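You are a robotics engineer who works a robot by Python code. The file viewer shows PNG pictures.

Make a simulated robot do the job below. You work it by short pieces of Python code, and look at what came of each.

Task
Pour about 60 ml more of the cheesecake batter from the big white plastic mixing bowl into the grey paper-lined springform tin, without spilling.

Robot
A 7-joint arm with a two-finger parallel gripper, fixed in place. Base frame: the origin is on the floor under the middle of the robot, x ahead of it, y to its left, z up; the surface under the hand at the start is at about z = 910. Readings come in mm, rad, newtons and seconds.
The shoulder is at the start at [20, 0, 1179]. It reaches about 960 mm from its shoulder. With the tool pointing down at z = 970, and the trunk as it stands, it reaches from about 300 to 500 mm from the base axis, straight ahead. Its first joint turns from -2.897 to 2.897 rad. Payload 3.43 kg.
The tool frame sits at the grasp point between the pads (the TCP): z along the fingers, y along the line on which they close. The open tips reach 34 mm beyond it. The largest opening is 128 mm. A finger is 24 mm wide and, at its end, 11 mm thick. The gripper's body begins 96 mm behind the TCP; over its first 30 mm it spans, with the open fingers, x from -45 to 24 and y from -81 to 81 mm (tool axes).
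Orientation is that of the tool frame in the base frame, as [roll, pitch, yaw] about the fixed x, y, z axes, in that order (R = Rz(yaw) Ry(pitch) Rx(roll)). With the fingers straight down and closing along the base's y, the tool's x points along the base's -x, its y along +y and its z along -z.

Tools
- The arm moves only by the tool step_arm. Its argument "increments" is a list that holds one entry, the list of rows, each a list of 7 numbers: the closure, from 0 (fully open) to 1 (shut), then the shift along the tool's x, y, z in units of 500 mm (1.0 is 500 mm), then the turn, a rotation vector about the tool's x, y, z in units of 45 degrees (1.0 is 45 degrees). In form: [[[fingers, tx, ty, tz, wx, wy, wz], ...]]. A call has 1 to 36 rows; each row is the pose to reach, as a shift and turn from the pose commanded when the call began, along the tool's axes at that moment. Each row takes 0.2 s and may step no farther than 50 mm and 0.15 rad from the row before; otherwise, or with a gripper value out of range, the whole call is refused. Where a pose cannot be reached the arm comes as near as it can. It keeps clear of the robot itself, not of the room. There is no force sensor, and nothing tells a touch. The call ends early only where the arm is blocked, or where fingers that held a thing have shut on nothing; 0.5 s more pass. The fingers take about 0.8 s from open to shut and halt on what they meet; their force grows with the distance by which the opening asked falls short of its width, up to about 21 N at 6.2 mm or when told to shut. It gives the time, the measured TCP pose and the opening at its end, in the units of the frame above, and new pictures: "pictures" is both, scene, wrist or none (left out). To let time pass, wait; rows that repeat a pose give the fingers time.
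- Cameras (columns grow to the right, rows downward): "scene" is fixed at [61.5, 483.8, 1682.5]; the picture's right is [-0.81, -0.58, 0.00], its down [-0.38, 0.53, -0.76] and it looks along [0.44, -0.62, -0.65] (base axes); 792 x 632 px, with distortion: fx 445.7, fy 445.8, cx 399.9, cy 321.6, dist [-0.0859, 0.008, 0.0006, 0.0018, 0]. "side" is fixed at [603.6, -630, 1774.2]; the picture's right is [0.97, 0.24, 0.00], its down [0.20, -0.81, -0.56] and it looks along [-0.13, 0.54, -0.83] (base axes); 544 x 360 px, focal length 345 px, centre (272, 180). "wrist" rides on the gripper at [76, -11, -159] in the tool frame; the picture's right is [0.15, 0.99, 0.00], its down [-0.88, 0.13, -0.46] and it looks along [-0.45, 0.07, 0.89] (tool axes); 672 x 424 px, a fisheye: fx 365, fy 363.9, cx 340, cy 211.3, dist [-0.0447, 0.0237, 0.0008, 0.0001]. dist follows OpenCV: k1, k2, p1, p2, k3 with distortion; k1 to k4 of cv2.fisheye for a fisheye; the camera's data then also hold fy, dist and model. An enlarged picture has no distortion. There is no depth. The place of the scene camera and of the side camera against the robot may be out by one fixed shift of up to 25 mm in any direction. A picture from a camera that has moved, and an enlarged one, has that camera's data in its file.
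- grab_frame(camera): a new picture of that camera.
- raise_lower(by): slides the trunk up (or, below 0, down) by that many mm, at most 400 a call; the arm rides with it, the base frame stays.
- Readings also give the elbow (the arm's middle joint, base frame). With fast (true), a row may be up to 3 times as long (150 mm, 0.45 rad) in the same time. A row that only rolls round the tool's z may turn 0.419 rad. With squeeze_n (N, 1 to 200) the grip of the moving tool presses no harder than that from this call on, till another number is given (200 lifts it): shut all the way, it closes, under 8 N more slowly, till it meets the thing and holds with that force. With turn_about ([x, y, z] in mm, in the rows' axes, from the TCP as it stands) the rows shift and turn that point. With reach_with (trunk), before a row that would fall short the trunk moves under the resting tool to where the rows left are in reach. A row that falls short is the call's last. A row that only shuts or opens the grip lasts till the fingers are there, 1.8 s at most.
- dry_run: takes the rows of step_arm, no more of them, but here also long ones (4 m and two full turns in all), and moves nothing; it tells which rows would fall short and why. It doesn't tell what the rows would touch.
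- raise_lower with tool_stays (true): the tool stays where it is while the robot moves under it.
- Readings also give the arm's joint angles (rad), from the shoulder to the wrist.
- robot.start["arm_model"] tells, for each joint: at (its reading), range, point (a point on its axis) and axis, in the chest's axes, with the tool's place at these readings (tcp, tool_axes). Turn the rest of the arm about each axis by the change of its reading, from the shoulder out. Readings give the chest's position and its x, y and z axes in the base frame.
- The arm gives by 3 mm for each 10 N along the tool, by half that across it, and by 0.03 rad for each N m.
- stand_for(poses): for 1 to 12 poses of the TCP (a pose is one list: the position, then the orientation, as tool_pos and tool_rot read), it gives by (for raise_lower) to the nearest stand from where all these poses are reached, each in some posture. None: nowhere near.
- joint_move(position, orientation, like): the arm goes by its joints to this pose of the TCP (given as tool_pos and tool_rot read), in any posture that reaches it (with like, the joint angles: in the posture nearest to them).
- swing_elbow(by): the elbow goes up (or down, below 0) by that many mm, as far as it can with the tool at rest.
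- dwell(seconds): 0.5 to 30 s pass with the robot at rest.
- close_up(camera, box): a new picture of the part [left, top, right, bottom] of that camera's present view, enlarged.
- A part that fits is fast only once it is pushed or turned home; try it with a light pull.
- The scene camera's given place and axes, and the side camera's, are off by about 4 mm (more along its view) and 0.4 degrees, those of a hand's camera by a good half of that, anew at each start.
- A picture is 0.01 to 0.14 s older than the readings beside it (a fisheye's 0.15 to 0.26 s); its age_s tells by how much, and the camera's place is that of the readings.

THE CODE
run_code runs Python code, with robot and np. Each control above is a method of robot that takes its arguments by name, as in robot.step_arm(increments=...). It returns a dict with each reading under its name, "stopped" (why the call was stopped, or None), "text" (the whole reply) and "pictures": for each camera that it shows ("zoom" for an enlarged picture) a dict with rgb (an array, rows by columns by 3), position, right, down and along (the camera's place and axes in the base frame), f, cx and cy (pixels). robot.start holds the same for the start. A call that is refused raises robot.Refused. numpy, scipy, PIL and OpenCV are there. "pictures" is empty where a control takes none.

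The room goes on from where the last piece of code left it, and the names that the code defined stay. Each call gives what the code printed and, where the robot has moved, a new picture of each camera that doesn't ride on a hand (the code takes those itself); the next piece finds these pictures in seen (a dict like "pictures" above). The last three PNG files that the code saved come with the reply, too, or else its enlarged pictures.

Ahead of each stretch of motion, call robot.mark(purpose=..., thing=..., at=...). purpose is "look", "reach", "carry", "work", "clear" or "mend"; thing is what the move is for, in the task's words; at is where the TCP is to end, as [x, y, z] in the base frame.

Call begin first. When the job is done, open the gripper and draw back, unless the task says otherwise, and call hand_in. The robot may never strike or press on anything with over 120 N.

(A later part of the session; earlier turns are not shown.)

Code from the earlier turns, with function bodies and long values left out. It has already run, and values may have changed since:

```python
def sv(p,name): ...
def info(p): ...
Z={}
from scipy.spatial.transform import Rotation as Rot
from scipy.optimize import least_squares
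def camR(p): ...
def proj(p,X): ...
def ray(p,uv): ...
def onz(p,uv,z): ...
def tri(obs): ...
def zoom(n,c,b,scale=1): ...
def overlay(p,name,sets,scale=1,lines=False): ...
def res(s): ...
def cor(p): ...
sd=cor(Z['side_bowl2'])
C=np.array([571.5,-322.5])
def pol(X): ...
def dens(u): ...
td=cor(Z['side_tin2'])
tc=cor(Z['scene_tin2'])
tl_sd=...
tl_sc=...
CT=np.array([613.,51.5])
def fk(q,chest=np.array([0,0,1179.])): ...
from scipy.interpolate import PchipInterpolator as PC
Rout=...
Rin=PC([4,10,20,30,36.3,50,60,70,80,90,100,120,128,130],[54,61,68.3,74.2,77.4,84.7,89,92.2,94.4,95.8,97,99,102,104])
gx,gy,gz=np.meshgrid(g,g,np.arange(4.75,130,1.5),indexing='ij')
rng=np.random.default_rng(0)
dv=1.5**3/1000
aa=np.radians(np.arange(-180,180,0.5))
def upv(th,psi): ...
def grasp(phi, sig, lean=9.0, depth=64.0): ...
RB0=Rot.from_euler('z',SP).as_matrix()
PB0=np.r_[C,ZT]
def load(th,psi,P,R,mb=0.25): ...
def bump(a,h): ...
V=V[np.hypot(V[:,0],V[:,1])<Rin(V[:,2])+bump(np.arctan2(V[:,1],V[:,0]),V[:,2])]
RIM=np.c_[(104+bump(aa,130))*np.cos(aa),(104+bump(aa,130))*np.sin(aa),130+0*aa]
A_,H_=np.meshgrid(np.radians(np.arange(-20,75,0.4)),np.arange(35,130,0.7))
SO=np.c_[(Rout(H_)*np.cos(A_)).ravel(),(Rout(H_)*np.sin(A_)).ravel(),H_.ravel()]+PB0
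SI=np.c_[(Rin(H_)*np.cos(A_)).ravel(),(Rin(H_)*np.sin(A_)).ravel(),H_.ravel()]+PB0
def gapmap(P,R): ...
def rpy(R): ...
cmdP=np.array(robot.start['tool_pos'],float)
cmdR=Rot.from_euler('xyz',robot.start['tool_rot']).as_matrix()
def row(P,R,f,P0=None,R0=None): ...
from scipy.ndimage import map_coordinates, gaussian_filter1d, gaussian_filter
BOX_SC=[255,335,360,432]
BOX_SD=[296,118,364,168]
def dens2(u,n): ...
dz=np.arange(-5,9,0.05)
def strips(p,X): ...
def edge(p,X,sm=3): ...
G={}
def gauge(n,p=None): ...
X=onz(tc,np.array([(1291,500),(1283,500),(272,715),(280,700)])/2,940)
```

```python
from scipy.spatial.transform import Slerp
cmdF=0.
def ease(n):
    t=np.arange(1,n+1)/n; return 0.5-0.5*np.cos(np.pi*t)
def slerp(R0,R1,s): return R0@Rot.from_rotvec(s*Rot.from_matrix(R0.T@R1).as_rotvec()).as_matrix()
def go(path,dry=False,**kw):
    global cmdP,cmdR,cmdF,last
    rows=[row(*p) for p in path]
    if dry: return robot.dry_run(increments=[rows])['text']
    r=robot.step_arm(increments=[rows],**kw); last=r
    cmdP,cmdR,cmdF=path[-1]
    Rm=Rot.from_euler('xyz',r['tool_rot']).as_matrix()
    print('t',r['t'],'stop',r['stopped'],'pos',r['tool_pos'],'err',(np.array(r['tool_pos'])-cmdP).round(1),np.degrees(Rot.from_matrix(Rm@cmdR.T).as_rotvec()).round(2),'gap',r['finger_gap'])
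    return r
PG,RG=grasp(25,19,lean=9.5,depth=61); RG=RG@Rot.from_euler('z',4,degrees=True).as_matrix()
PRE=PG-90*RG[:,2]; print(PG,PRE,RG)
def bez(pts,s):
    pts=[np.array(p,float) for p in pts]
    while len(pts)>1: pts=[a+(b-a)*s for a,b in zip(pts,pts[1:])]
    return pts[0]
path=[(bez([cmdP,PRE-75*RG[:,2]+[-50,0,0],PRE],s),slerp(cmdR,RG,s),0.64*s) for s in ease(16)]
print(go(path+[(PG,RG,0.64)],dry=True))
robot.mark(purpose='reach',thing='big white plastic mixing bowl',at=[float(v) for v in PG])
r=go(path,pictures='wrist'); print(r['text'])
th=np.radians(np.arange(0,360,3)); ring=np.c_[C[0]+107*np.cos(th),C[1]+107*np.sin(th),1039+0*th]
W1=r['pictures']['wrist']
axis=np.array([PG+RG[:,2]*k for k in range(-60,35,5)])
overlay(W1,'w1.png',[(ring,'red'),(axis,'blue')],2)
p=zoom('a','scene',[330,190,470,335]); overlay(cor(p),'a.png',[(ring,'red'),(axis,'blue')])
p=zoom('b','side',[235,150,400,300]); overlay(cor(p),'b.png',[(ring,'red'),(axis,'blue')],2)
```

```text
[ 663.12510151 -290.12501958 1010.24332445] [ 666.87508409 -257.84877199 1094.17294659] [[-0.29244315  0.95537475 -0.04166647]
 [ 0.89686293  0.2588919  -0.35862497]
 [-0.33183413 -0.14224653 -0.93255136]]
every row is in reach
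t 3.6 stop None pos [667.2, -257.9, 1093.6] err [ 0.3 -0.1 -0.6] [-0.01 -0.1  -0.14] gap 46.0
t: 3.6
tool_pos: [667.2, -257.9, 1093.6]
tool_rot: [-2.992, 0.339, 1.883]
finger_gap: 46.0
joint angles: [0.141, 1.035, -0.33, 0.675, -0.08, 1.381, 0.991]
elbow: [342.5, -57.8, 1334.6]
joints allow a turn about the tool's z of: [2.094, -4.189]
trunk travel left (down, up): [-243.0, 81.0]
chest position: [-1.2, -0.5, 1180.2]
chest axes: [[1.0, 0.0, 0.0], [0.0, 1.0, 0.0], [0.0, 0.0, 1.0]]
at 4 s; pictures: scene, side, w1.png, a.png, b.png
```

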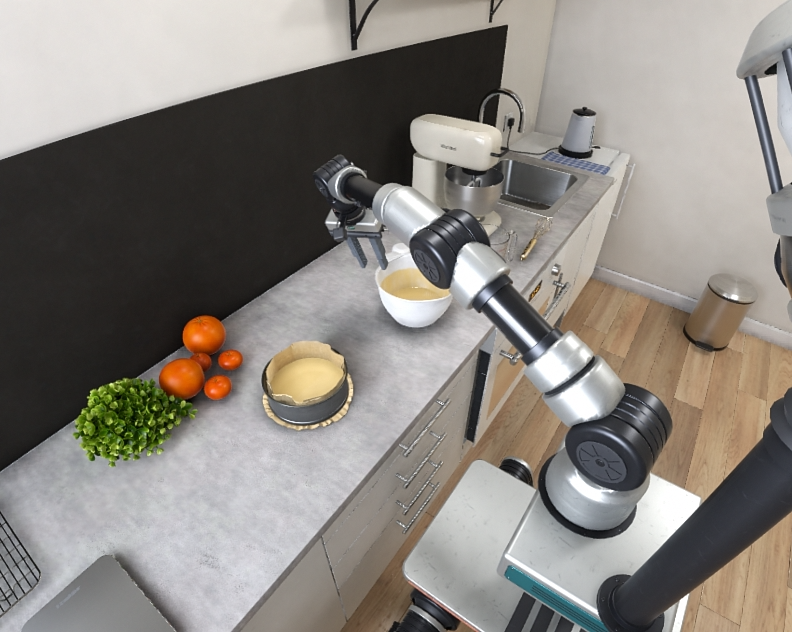

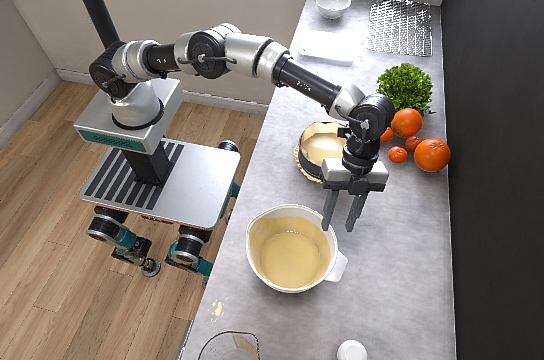

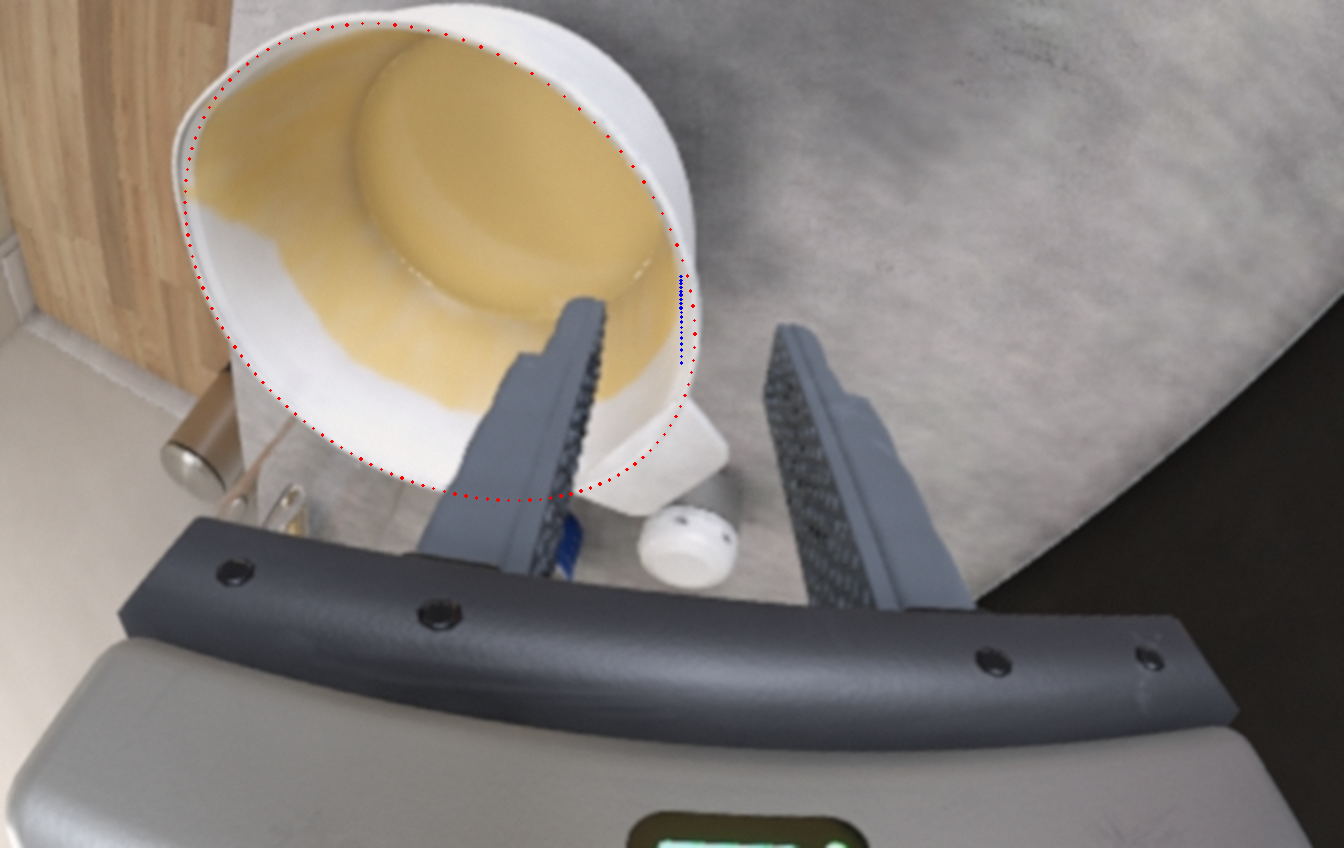

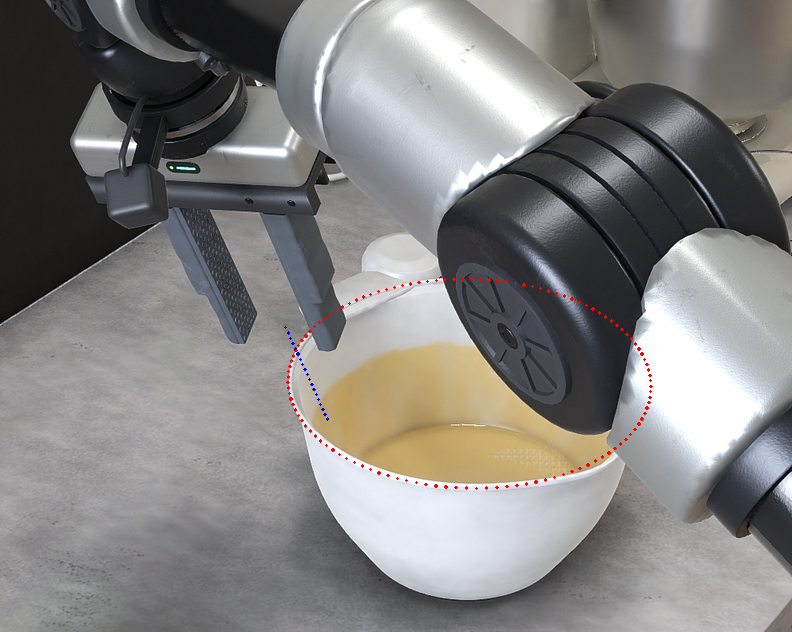

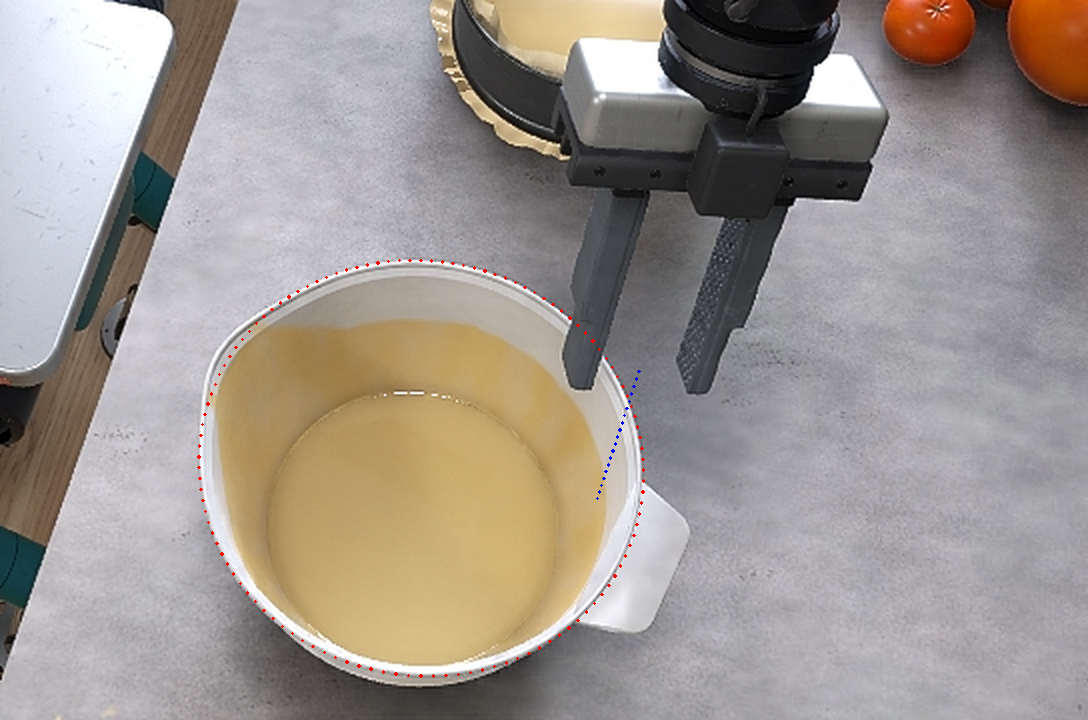

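```python
B0={}
B0['sc']=robot.close_up(camera='scene',box=[370,240,465,332])['pictures']['zoom']
B0['sd']=robot.close_up(camera='side',box=[240,198,352,298])['pictures']['zoom']
o=(SO-PG)@RG;i=(SI-PG)@RG
o=o[(abs(o[:,0])<11.5)&(o[:,2]<33)];i=i[(abs(i[:,0])<11.5)&(i[:,2]<33)]
mid=(o[:,1].max()+i[:,1].min())/2; print(o[:,1].max(),i[:,1].min())
PG=PG+RG[:,1]*mid
P1=cmdP.copy()
path=[(P1+(PG-P1)*s,RG,0.64+0.18*s) for s in ease(8)]+[(PG,RG,0.88),(PG,RG,1.0)]
r=go(path,pictures='wrist'); print(r['text'])
W2=r['pictures']['wrist']; overlay(W2,'w1.png',[(ring,'red')],2)
p=zoom('a','scene',[345,215,470,335]); overlay(cor(p),'a.png',[(ring,'red')])
p=zoom('b','side',[235,180,380,300]); overlay(cor(p),'b.png',[(ring,'red')],2)
```

```text
5.759995704375973 -4.455261838370763
t 6.5 stop None pos [662.6, -290.5, 1010.7] err [-1.1 -0.5  0.5] [-0.01  0.07  0.32] gap 9.7
t: 6.5
tool_pos: [662.6, -290.5, 1010.7]
tool_rot: [-2.989, 0.338, 1.892]
finger_gap: 9.7
joint angles: [0.18, 1.119, -0.325, 0.757, -0.075, 1.211, 0.986]
elbow: [352.3, -72.6, 1308.3]
joints allow a turn about the tool's z of: [2.269, -4.189]
trunk travel left (down, up): [-243.0, 81.0]
chest position: [-1.2, -0.6, 1180.2]
chest axes: [[1.0, 0.0, 0.0], [0.0, 1.0, 0.0001], [0.0, -0.0001, 1.0]]
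at 7 s; pictures: scene, side, w1.png, a.png, b.png
```

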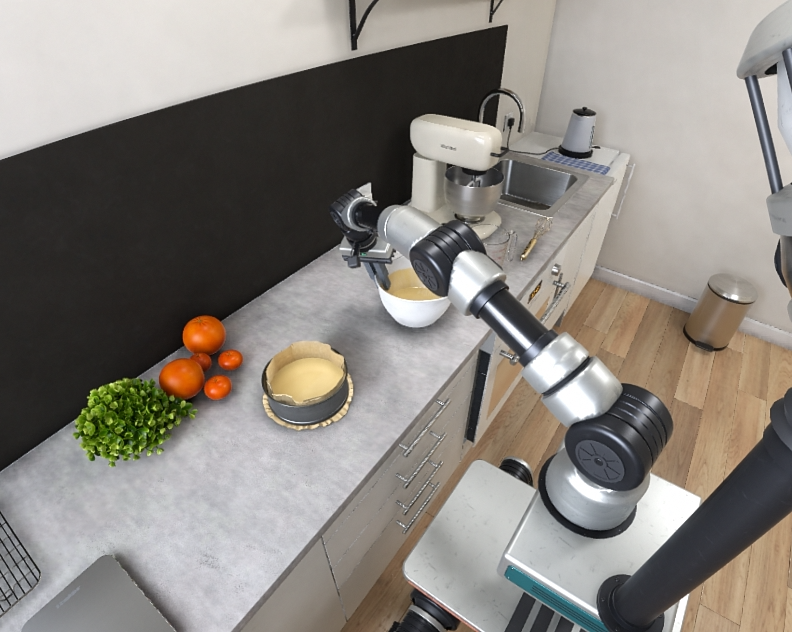

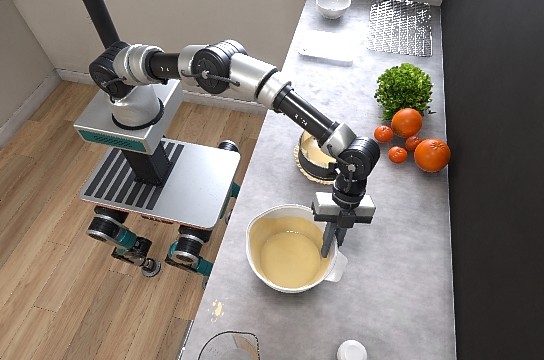

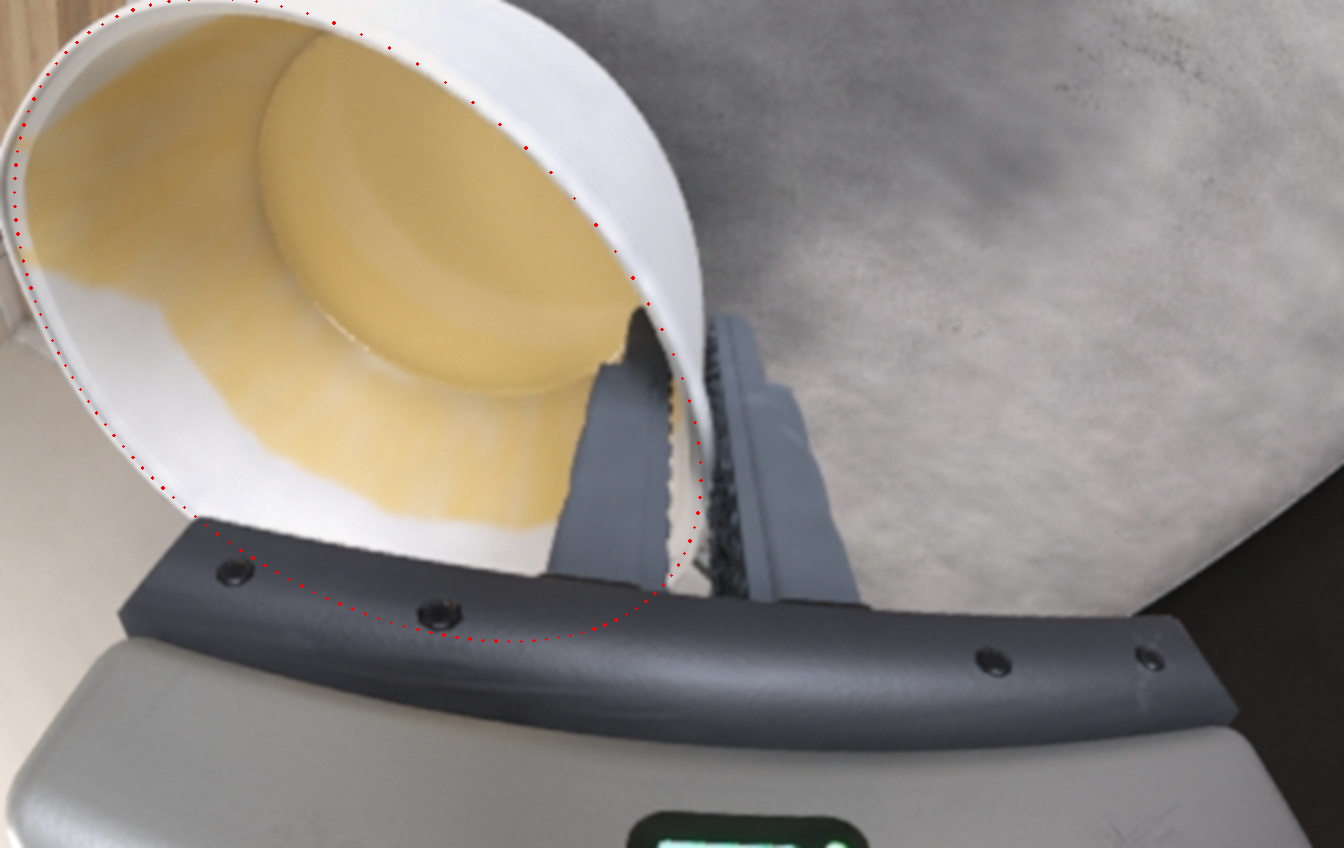

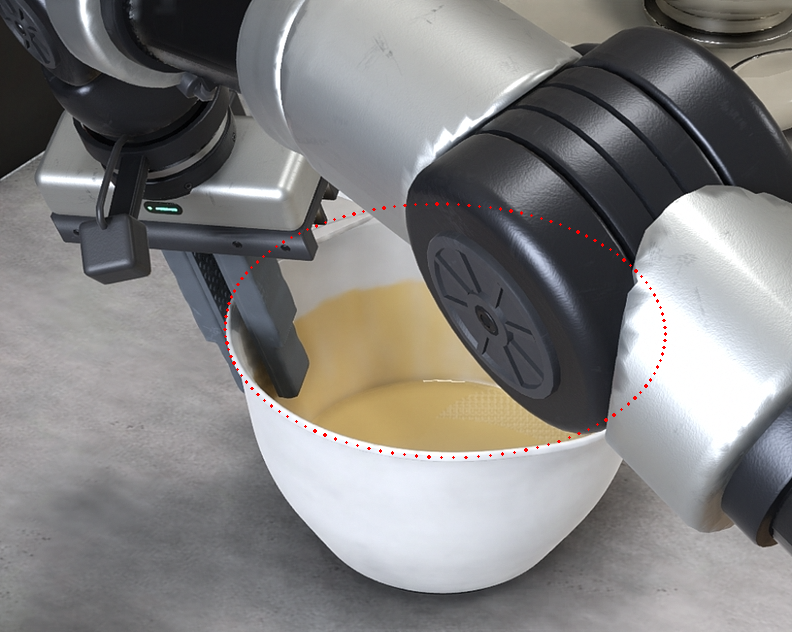

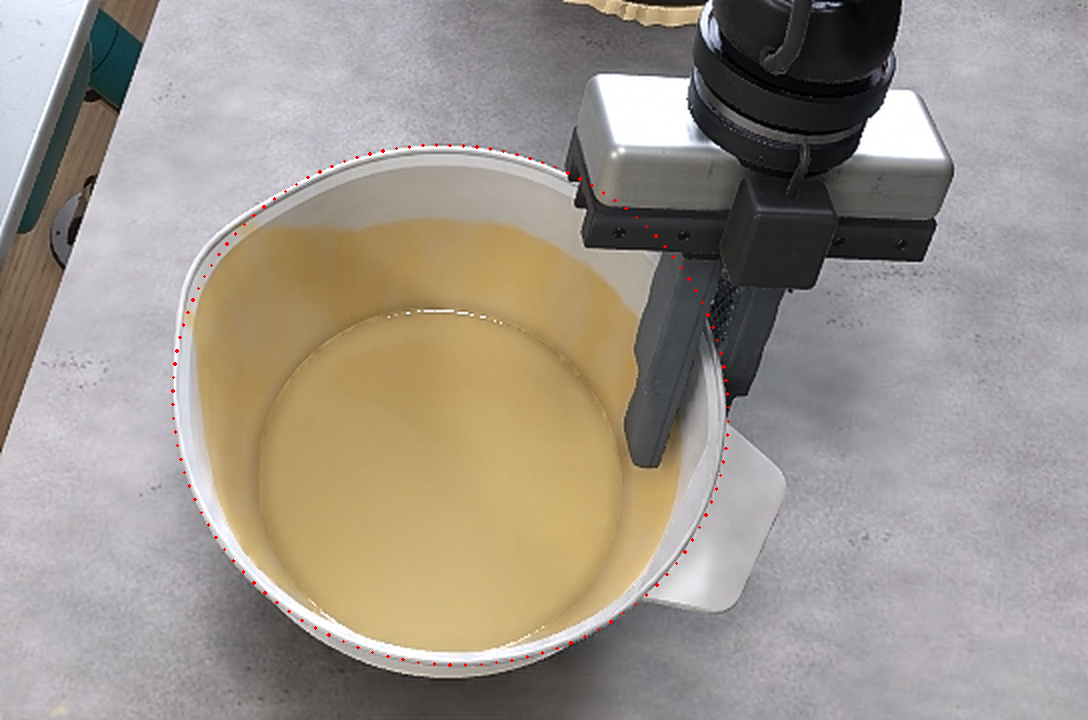

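```python
B0['w']=W2
B0['wz']=robot.close_up(camera='wrist',box=[100,0,340,220])['pictures']['zoom']
# bowl in the tool frame
TB_R=RG.T@RB0; TB_P=RG.T@(PB0-PG)
LIP=np.array([113.,8,129.])
def bowlR(th,psi,az): # tilt th toward world azimuth az; psi: offset of that direction from the spout
    return Rot.from_euler('ZYZ',[az,th,-psi],degrees=True).as_matrix()
def tool_from_bowl(Pl,Rb,pt=None):
    pt=LIP if pt is None else pt
    R=Rb@TB_R.T; return Pl-Rb@pt-R@TB_P,R
Pp,Rp=tool_from_bowl(np.array([622,46,1055.]),bowlR(42,12,152)); print(Pp,Pp-251*Rp[:,2])
robot.mark(purpose='carry',thing='big white plastic mixing bowl',at=[float(v) for v in Pp])
P1=cmdP.copy()
path=[(P1+np.array([0,0,42])*s+np.array([-3,8,0])*s*s,RG,1.0) for s in ease(8)]
r=go(path,pictures='wrist')
a_=np.radians(np.arange(-180,180,3.)); RO=np.c_[(107+bump(a_,130))*np.cos(a_),(107+bump(a_,130))*np.sin(a_),128.3+0*a_]
def bowl_now(r=None):
    r=last if r is None else r
    R=Rot.from_euler('xyz',r['tool_rot']).as_matrix(); return np.array(r['tool_pos'])+R@TB_P,R@TB_R
Pb,Rb=bowl_now(); ring=RO@Rb.T+Pb
W3=r['pictures']['wrist']; overlay(W3,'w1.png',[(ring,'red')],2)
p=zoom('a','scene',[345,205,470,335]); overlay(cor(p),'a.png',[(ring,'red')])
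p=zoom('b','side',[235,175,380,300]); overlay(cor(p),'b.png',[(ring,'red')],2)
```

```text
[ 782.72571328  -14.03775648 1168.39455088] [ 690.1592842   137.66178108 1345.65059876]
t 9.6 stop None pos [659.1, -283.6, 1052.6] err [-1.6 -1.6  0.4] [-0.01 -0.1  -0.25] gap 7.0
at 10 s; pictures: scene, side, w1.png, a.png, b.png
```

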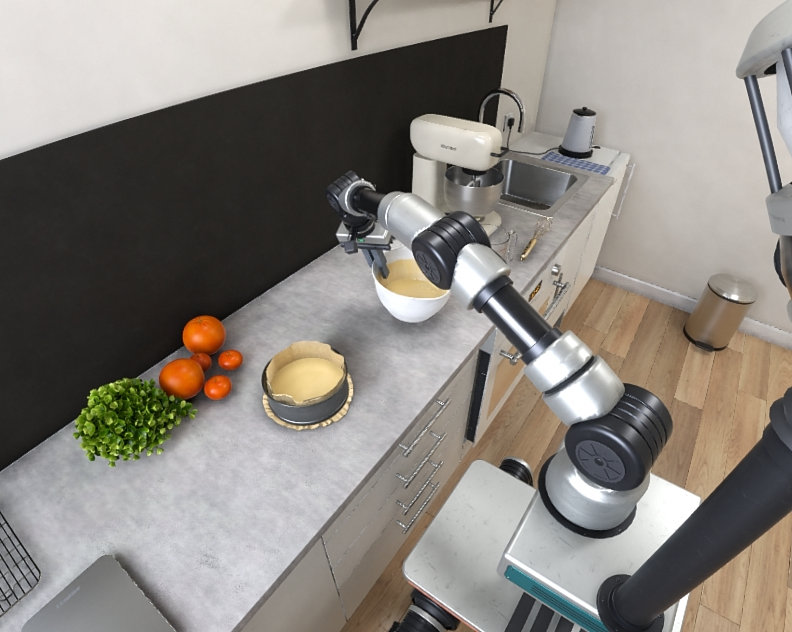

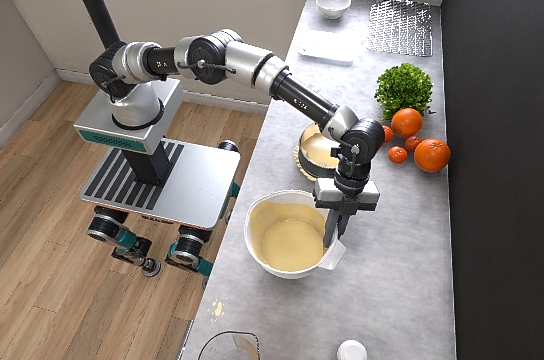

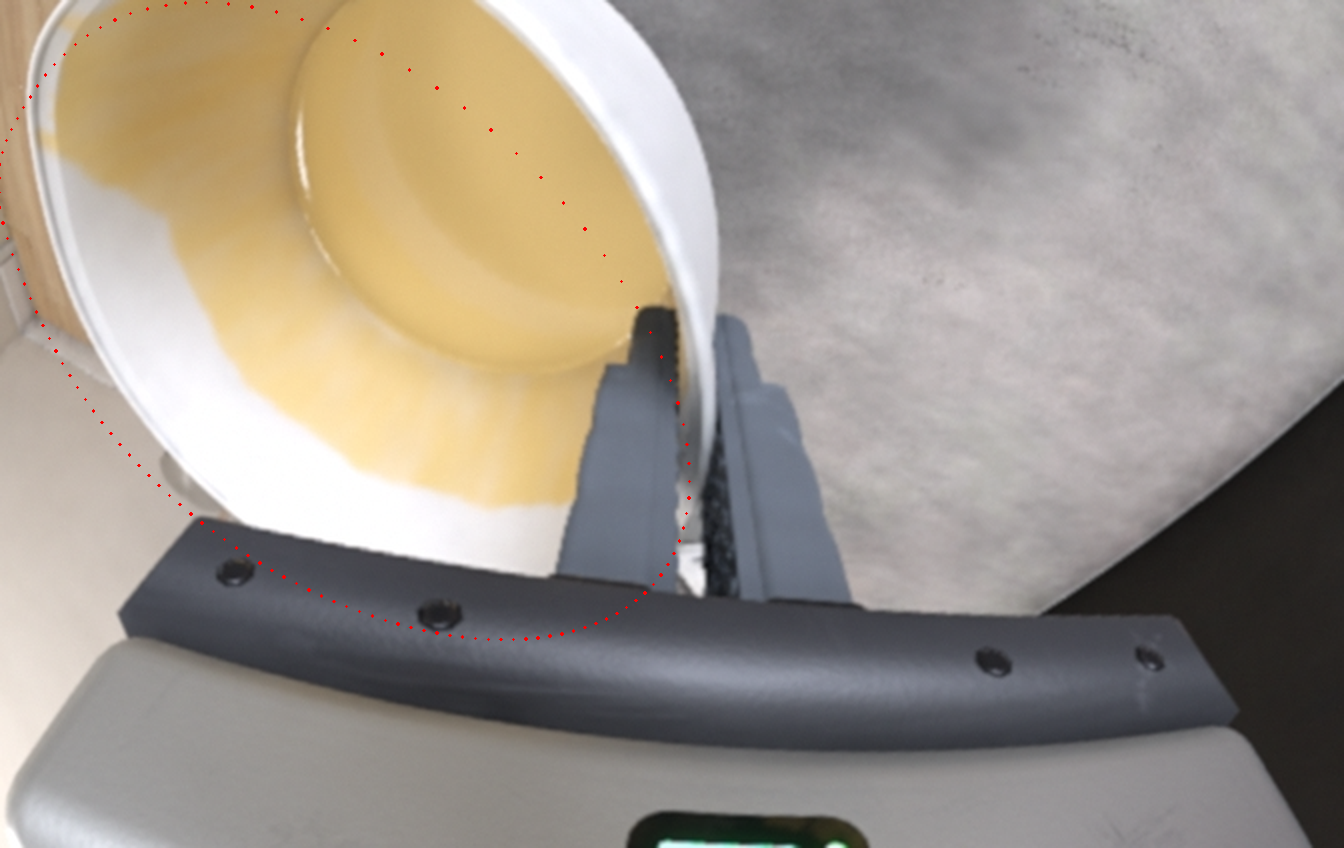

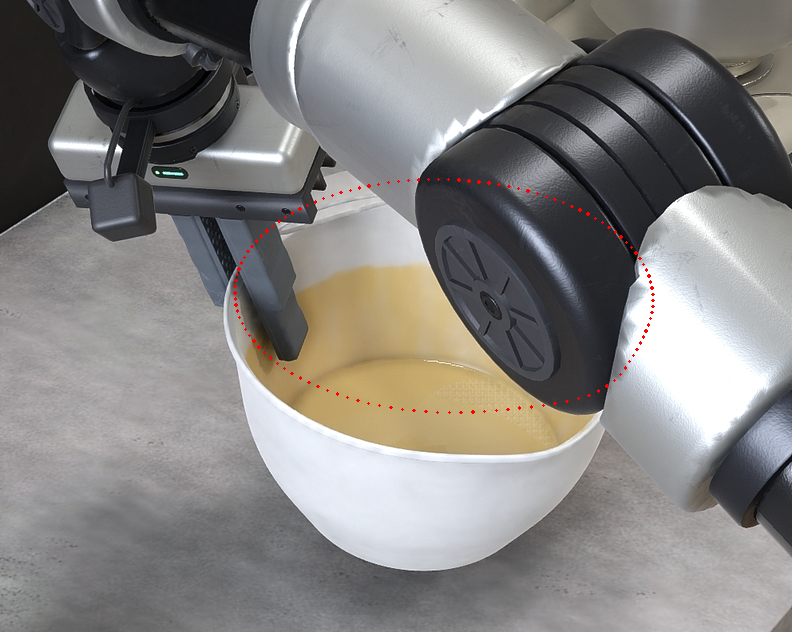

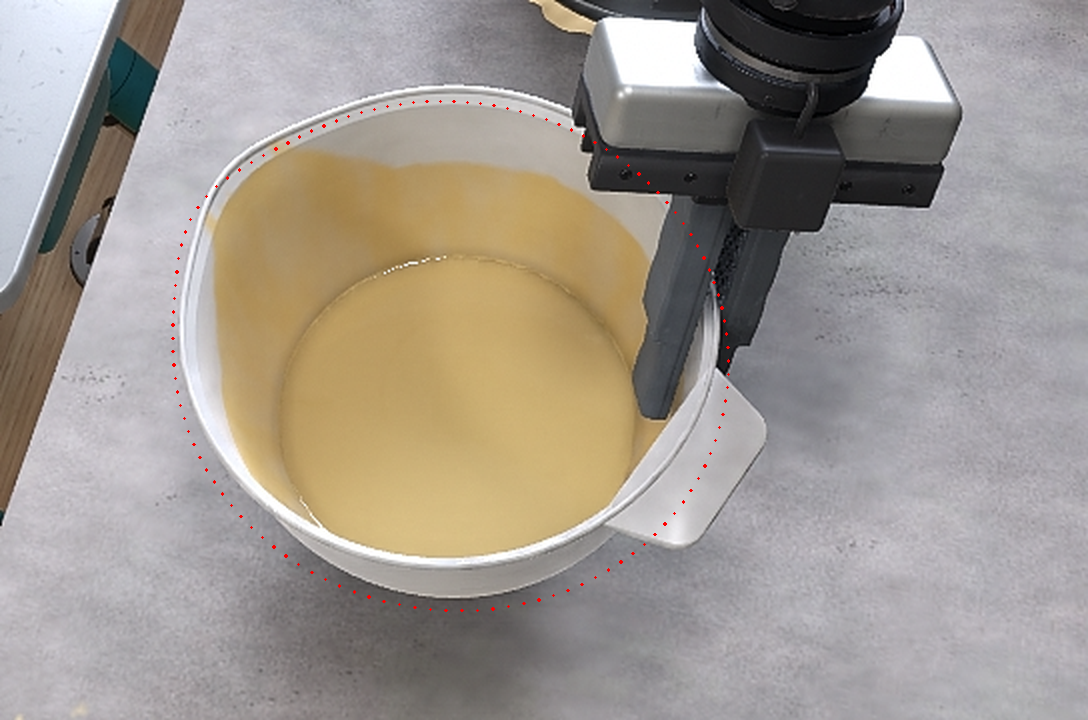

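```python
a_=np.radians(np.arange(-180,180.01,0.5)); ROd=np.c_[(107+bump(a_,130))*np.cos(a_),(107+bump(a_,130))*np.sin(a_),128.3+0*a_]
def segdist(U,poly):
    a=poly[:-1];b=poly[1:];d=b-a
    t=np.clip(((U[:,None]-a)*d).sum(2)/((d*d).sum(1)+1e-12),0,1); D=U[:,None]-(a+t[...,None]*d); n=np.linalg.norm(D,axis=2); k=n.argmin(1); ii=np.arange(len(U))
    return n[ii,k]*np.sign(d[k,0]*D[ii,k,1]-d[k,1]*D[ii,k,0])
TAB=(onz(sd,np.array([(847,376),(918,445),(848,602),(748,590)])/2-.25,1038)-PB0)@RB0
def fitpose(Pb,Rb,rims,pts=()):
    c=np.array([0,0,128.])
    def pose(x):
        R=Rot.from_rotvec(x[3:]/100).as_matrix()@Rb; return Pb+Rb@c+x[:3]-R@c,R
    def res(x):
        P,R=pose(x);X=ROd@R.T+P;o=[]
        for p,U in rims: o+=list(segdist(U,proj(p,X))*np.linalg.norm(P+R@c-p['position'])/p['f'])
        for p,Xb,U in pts: o+=list(((proj(p,Xb@R.T+P)-U)*np.linalg.norm(P+R@c-p['position'])/p['f']).ravel())
        return np.array(o)
    o=least_squares(res,np.zeros(6),loss='soft_l1',diff_step=None); print('rms',o.fun.std().round(2)); return pose(o.x)
Ag,Hg=np.meshgrid(np.radians(np.arange(-180,180,4)),np.arange(0,131,3.)); rr=Rout(Hg)+bump(Ag,Hg)
SH=np.c_[(rr*np.cos(Ag)).ravel(),(rr*np.sin(Ag)).ravel(),Hg.ravel()]
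def descr(P,R):
    az,th,ps=Rot.from_matrix(R).as_euler('ZYZ',degrees=True); X=SH@R.T+P; L=RIM@R.T+P; k=L[:,2].argmin()
    over=np.hypot(*(X[:,:2]-CT).T)<96
    print('base',P.round(1),'az',round(az,1),'tilt',round(th,2),'psi',round(-ps,1),'lowest',X[:,2].min().round(1),'lip',L[k].round(1),'at',np.degrees(aa[k]).round(1),'low over tin',X[over,2].min().round(1) if over.any() else None,'holds',round((V@R[2]+P[2]<L[k,2]).sum()*dv))
U_sd=np.array([(572,108),(520,92),(450,84),(380,93),(320,112),(260,140),(225,168),(203,205),(187,265),(180,330),(189,395),(215,455),(260,507),(320,545),(390,566),(450,571),(520,563),(580,541),(640,501),(690,440),(714,375),(720,320)])/2-.25
U_sc=np.array([(224,320),(229,283),(238,263),(232,355),(260,392),(320,429),(380,450),(440,461),(500,464),(545,458),(580,442),(602,420),(330,205),(375,197)])
Pb2,Rb2=fitpose(Pb,Rb,[(cor(Z['b']),U_sd),(cor(Z['a']),U_sc)],[(cor(Z['b']),TAB,np.array([(716,369),(767,430),(682,546),(606,526)])/2-.25)])
descr(Pb2,Rb2)
Rt=Rot.from_euler('xyz',last['tool_rot']).as_matrix();Pt=np.array(last['tool_pos'])
print('rot in tool',np.degrees(Rt.T@Rot.from_matrix(Rb2@Rb.T).as_rotvec()).round(1))
for k in(34,0,-30):
    for sx in(-12,12):
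        x=Rb2.T@(Pt+Rt@[sx,0,k]-Pb2); x0=Rb.T@(Pt+Rt@[sx,0,k]-Pb); print(k,sx,[ (round(np.degrees(np.arctan2(v[1],v[0]))+164.5,1),round(np.hypot(*v[:2]),1),round(v[2],1)) for v in(x0,x)])
ring=RO@Rb2.T+Pb2
r=robot.grab_frame(camera='wrist'); print(r['text']); W3b=r['pictures']['wrist']
overlay(W3b,'w1.png',[(ring,'red')],2)
overlay(cor(Z['b']),'b.png',[(ring,'red')],2)
p=zoom('c','wrist',[260,130,440,310])
```

```text
rms 0.59
base [ 575.2 -301.8  944.8] az 172.4 tilt 5.82 psi 16.9 lowest 939.2 lip [ 457.  -266.9 1063. ] at 7.0 low over tin None holds 2676
rot in tool [-2.2 -0.5 10.2]
34 -12 [(np.float64(5.8), np.float64(94.8), np.float64(71.7)), (np.float64(5.4), np.float64(93.7), np.float64(71.0))]
34 12 [(np.float64(19.6), np.float64(92.7), np.float64(63.8)), (np.float64(19.4), np.float64(87.3), np.float64(64.0))]
0 -12 [(np.float64(12.8), np.float64(98.2), np.float64(103.4)), (np.float64(12.4), np.float64(98.3), np.float64(102.6))]
0 12 [(np.float64(26.0), np.float64(98.7), np.float64(95.5)), (np.float64(25.9), np.float64(94.6), np.float64(95.6))]
-30 -12 [(np.float64(18.5), np.float64(102.3), np.float64(131.4)), (np.float64(18.0), np.float64(103.5), np.float64(130.4))]
-30 12 [(np.float64(31.0), np.float64(105.0), np.float64(123.4)), (np.float64(30.8), np.float64(101.9), np.float64(123.5))]
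taken
at 10 s; pictures: w1.png, b.png, c.png
```

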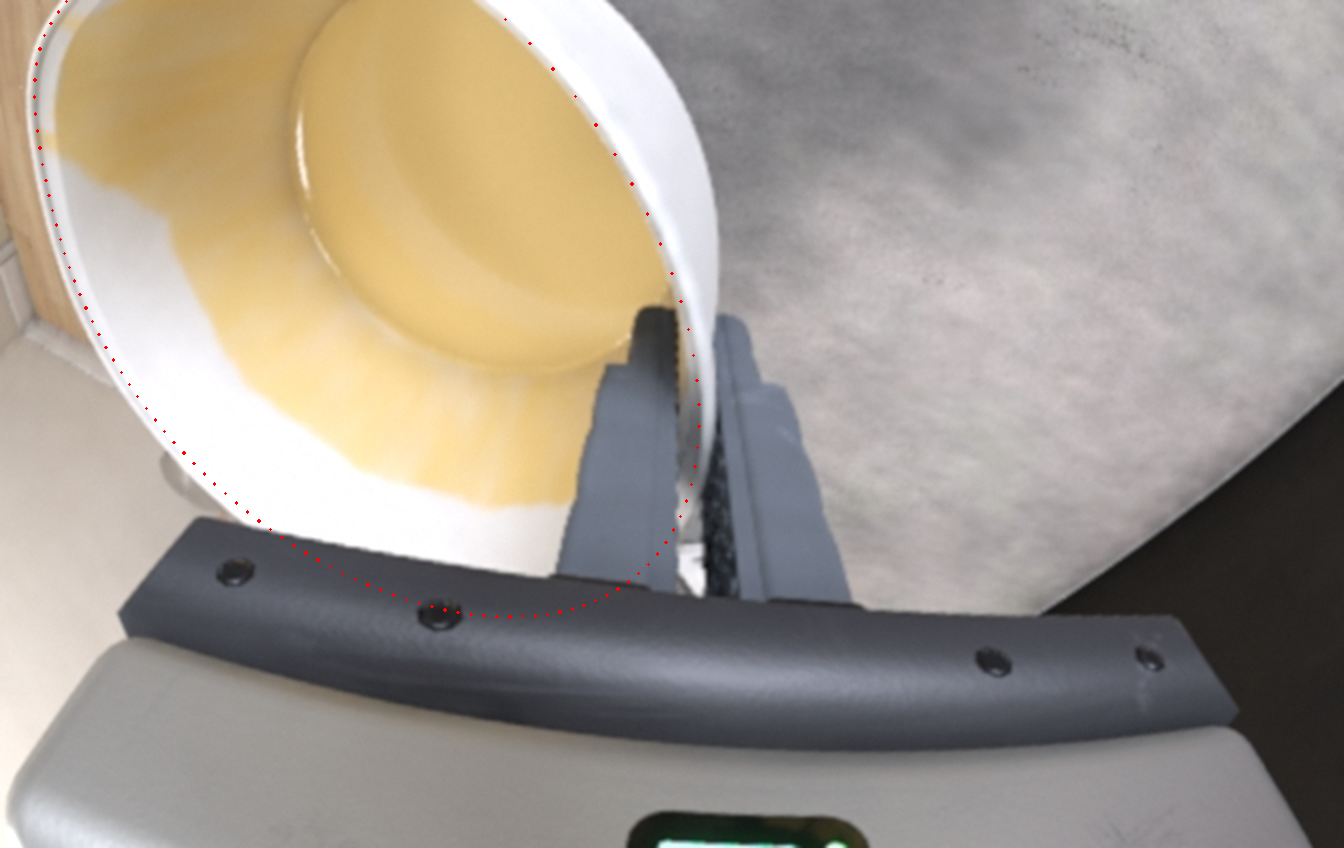

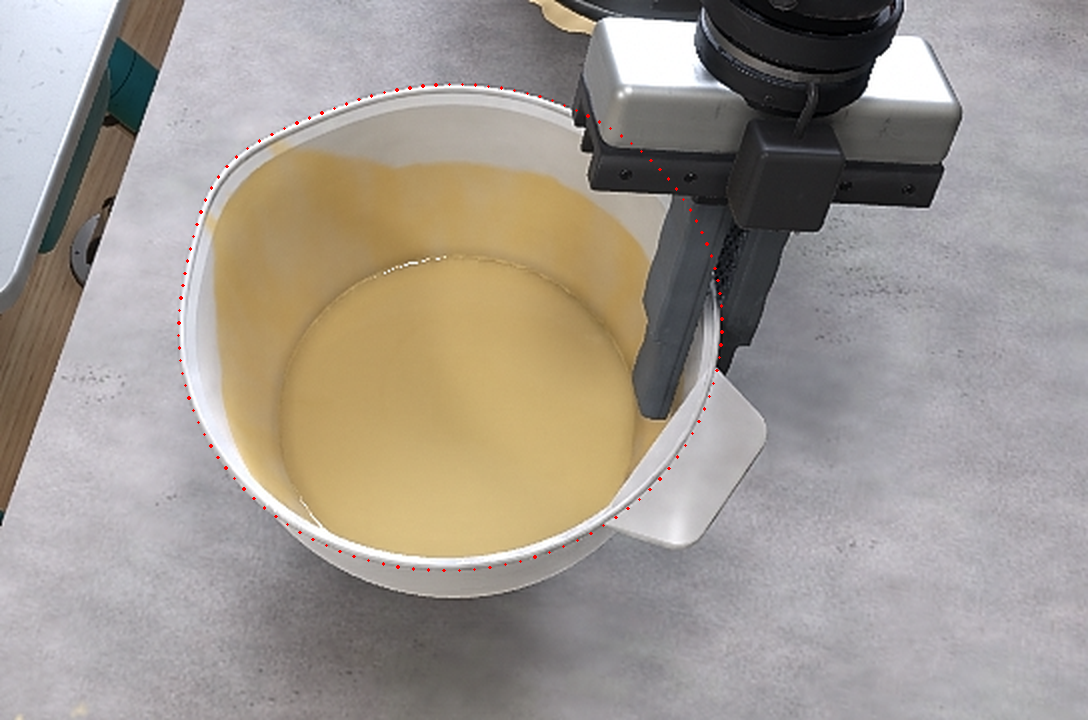

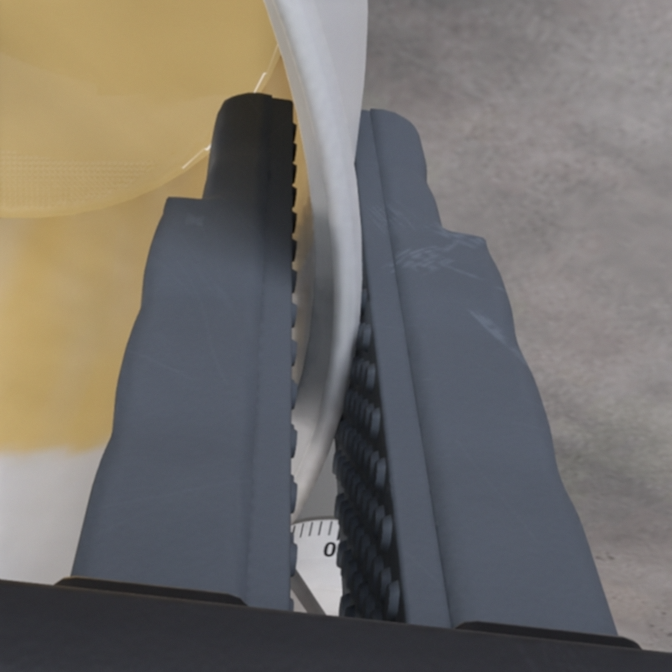

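```python
TB_R=Rt.T@Rb2; TB_P=Rt.T@(Pb2-Pt)
def vis(Pb,Rb,Pt,Rt):
    X=np.vstack([SH@Rb.T+Pb]); out=[]
    w=Pt-251*Rt[:,2]
    blobs=[(Pt-k*Rt[:,2]+y*Rt[:,1],35) for k in(120,) for y in(-60,0,60)]+[(Pt-k*Rt[:,2],45) for k in(170,210,251)]+[(w+(np.array([350,w[1]*.5,1370])-w)*s,50) for s in np.linspace(0,1,8)]
    for n in('sc','sd'):
        p=cor(G[n]['p0']);o=p['position'];d=G[n]['X']-o;d/=np.linalg.norm(d,axis=1)[:,None]
        dist=np.linalg.norm(np.cross((X-o)[None],d[:,None]),axis=2).min(1)>6
        for b,rad in blobs: dist&=np.linalg.norm(np.cross(b-o,d),axis=1)>rad
        out.append(round(float(dist.mean()),2))
    return out
for az in(90,105,120,135,150,165,180):
    u=np.array([np.cos(np.radians(az)),np.sin(np.radians(az)),0])
    for th in(20,36,48):
        Rb_=bowlR(th,14,az);Pl=np.r_[CT,1055 if th>30 else 1110]+8*u
        P,R=tool_from_bowl(Pl,Rb_);w=P-251*R[:,2]
        print(az,th,P.round(),w.round(),np.linalg.norm(w-[20,0,1179]).round(),np.linalg.norm(w-[20,0,1259]).round(),vis(Pl-Rb_@LIP,Rb_,P,R))
```

```text
90 20 [ 627. -140. 1151.] [ 719.  -77. 1376.] 730.0 712.0 [1.0, 0.0]
90 36 [ 627. -121. 1149.] [ 719.    2. 1348.] 719.0 704.0 [0.78, 0.0]
90 48 [ 627.  -97. 1185.] [ 719.   64. 1354.] 723.0 708.0 [0.79, 0.0]
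105 20 [ 676. -130. 1151.] [ 748.  -45. 1376.] 756.0 739.0 [1.0, 0.0]
105 36 [ 671. -111. 1149.] [ 728.   31. 1348.] 728.0 714.0 [1.0, 0.0]
105 48 [ 665.  -89. 1185.] [ 712.   91. 1354.] 719.0 704.0 [1.0, 0.0]
120 20 [ 721. -107. 1151.] [ 769.   -7. 1376.] 774.0 758.0 [1.0, 0.0]
120 36 [ 711.  -91. 1149.] [ 729.   61. 1348.] 732.0 718.0 [1.0, 0.0]
120 48 [ 700.  -70. 1185.] [ 698.  115. 1354.] 710.0 694.0 [1.0, 0.0]
135 20 [ 758.  -74. 1151.] [ 778.   35. 1376.] 784.0 768.0 [1.0, 0.18]
135 36 [ 745.  -61. 1149.] [ 723.   91. 1348.] 729.0 714.0 [1.0, 0.16]
135 48 [ 728.  -44. 1185.] [ 679.  135. 1354.] 695.0 679.0 [1.0, 0.06]
150 20 [ 786.  -32. 1151.] [ 777.   79. 1376.] 786.0 770.0 [1.0, 0.31]
150 36 [ 769.  -23. 1149.] [ 709.  118. 1348.] 719.0 705.0 [1.0, 0.34]
150 48 [ 749.  -11. 1185.] [ 655.  149. 1354.] 675.0 659.0 [1.0, 0.31]
165 20 [ 801.   16. 1151.] [ 764.  120. 1376.] 779.0 763.0 [1.0, 0.49]
165 36 [ 783.   20. 1149.] [ 688.  141. 1348.] 704.0 689.0 [1.0, 0.43]
165 48 [ 760.   26. 1185.] [ 628.  157. 1354.] 652.0 635.0 [1.0, 0.42]
180 20 [ 804.   66. 1151.] [ 741.  157. 1376.] 764.0 747.0 [1.0, 0.66]
180 36 [ 785.   66. 1149.] [ 663.  157. 1348.] 683.0 668.0 [1.0, 0.5]
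180 48 [ 762.   66. 1185.] [ 601.  157. 1354.] 626.0 609.0 [1.0, 0.5]
at 10 s; pictures: none, as the robot has not moved
```

```python
Rb_c=cmdR@TB_R; Pl_c=cmdP+cmdR@TB_P+Rb_c@LIP
AZ=172;PSI=14
Rb_e=bowlR(36,PSI,AZ)
path=[]
for s in ease(28):
    Pl=bez([Pl_c,[462,-235,1160],[520,10,1135],[598,54,1088]],s); Rb_=slerp(Rb_c,Rb_e,s**1.2)
    P,R=tool_from_bowl(Pl,Rb_); path.append((P,R,1.0)); w=P-251*R[:,2]
    X=SH@Rb_.T+Pl-Rb_@LIP; over=np.hypot(*(X[:,:2]-CT).T)<110
    print(round(s,2),P.round(),np.linalg.norm(w-[20,0,1179]).round(),X[:,2].min().round(),X[over,2].min().round() if over.any() else None)
print(go(path,dry=True))
```

```text
0.0 [ 661. -282. 1053.] 687.0 940.0 None
0.01 [ 661. -281. 1056.] 687.0 943.0 None
0.03 [ 661. -279. 1062.] 687.0 947.0 None
0.05 [ 662. -277. 1069.] 686.0 954.0 None
0.08 [ 663. -272. 1078.] 685.0 961.0 None
0.11 [ 664. -266. 1088.] 684.0 969.0 None
0.15 [ 666. -258. 1098.] 682.0 978.0 None
0.19 [ 669. -246. 1110.] 680.0 987.0 None
0.23 [ 672. -232. 1121.] 678.0 996.0 None
0.28 [ 676. -216. 1132.] 676.0 1004.0 None
0.33 [ 681. -197. 1142.] 674.0 1011.0 None
0.39 [ 687. -175. 1151.] 673.0 1017.0 None
0.44 [ 693. -152. 1159.] 672.0 1022.0 None
0.5 [ 700. -129. 1166.] 672.0 1026.0 1094.0
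0.56 [ 707. -104. 1172.] 673.0 1028.0 1059.0
0.61 [ 715.  -81. 1176.] 675.0 1029.0 1040.0
0.67 [ 723.  -58. 1180.] 677.0 1030.0 1032.0
0.72 [ 731.  -38. 1182.] 680.0 1029.0 1029.0
0.77 [ 739.  -20. 1183.] 682.0 1028.0 1028.0
0.81 [ 746.   -4. 1184.] 685.0 1027.0 1027.0
0.85 [ 753.    9. 1184.] 688.0 1025.0 1025.0
0.89 [ 760.   20. 1184.] 691.0 1023.0 1023.0
0.92 [ 765.   28. 1184.] 693.0 1021.0 1021.0
0.95 [ 770.   34. 1183.] 694.0 1020.0 1020.0
0.97 [ 774.   38. 1183.] 696.0 1019.0 1019.0
0.99 [ 776.   41. 1182.] 696.0 1018.0 1018.0
1.0 [ 778.   42. 1182.] 697.0 1017.0 1017.0
1.0 [ 779.   43. 1182.] 697.0 1017.0 1017.0
every row is in reach
at 10 s; pictures: scene, side
```

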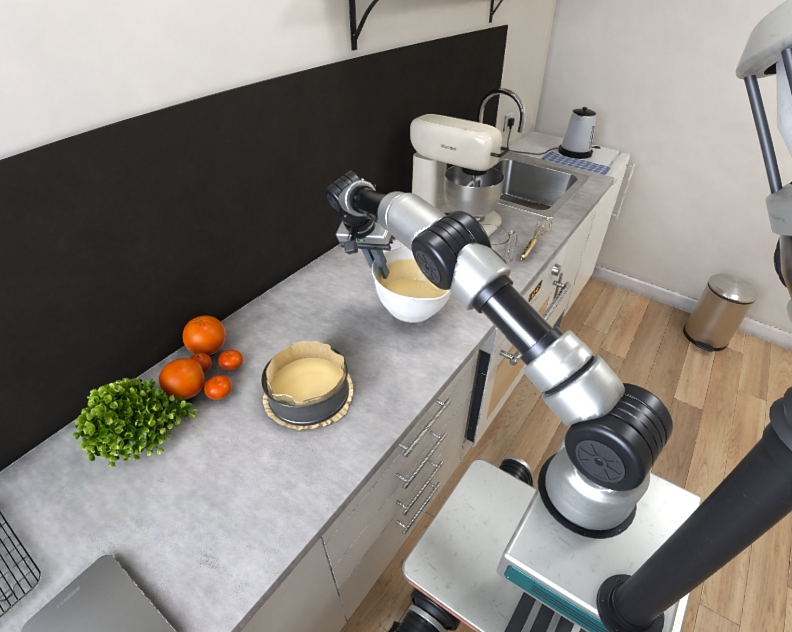

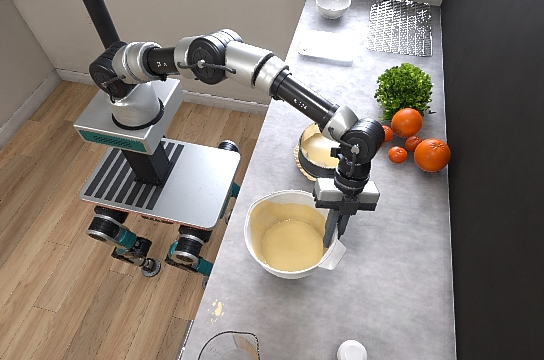

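```python
path=[]
for s in ease(28):
    Pl=bez([Pl_c,[462,-235,1160],[520,10,1135],[592,54,1088]],s); Rb_=slerp(Rb_c,Rb_e,s**1.2)
    P,R=tool_from_bowl(Pl,Rb_); path.append((P,R,1.0))
robot.mark(purpose='carry',thing='big white plastic mixing bowl',at=[float(v) for v in path[-1][0]])
r=go(path,pictures='wrist'); print(r['joint angles'],r['trunk travel left (down, up)'])
Pb,Rb=bowl_now(); descr(Pb,Rb); ring=RO@Rb.T+Pb
W4=r['pictures']['wrist']; overlay(W4,'w1.png',[(ring,'red')],2)
p=zoom('a','scene',[190,230,370,435]); overlay(cor(p),'a.png',[(ring,'red')],2)
p=zoom('b','side',[285,40,435,190]); overlay(cor(p),'b.png',[(ring,'red')],2)
print(gauge('sc'),gauge('sd'))
```

```text
t 15.5 stop None pos [773.1, 42.3, 1182.0] err [ 0.5 -0.5 -0.1] [ 0.1   0.28 -0.27] gap 7.0
[-0.377, 0.958, -0.435, 0.693, -0.19, 1.154, 1.58] [-243.0, 81.0]
base [ 753.4   11.4 1049.2] az 171.8 tilt 35.71 psi 14.1 lowest 1017.1 lip [ 592.2   50.4 1090.5] at 6.0 low over tin 1018.2 holds 961
(0.0, 1.0) (0.0, 0.49)
at 20 s; pictures: scene, side, w1.png, a.png, b.png
```

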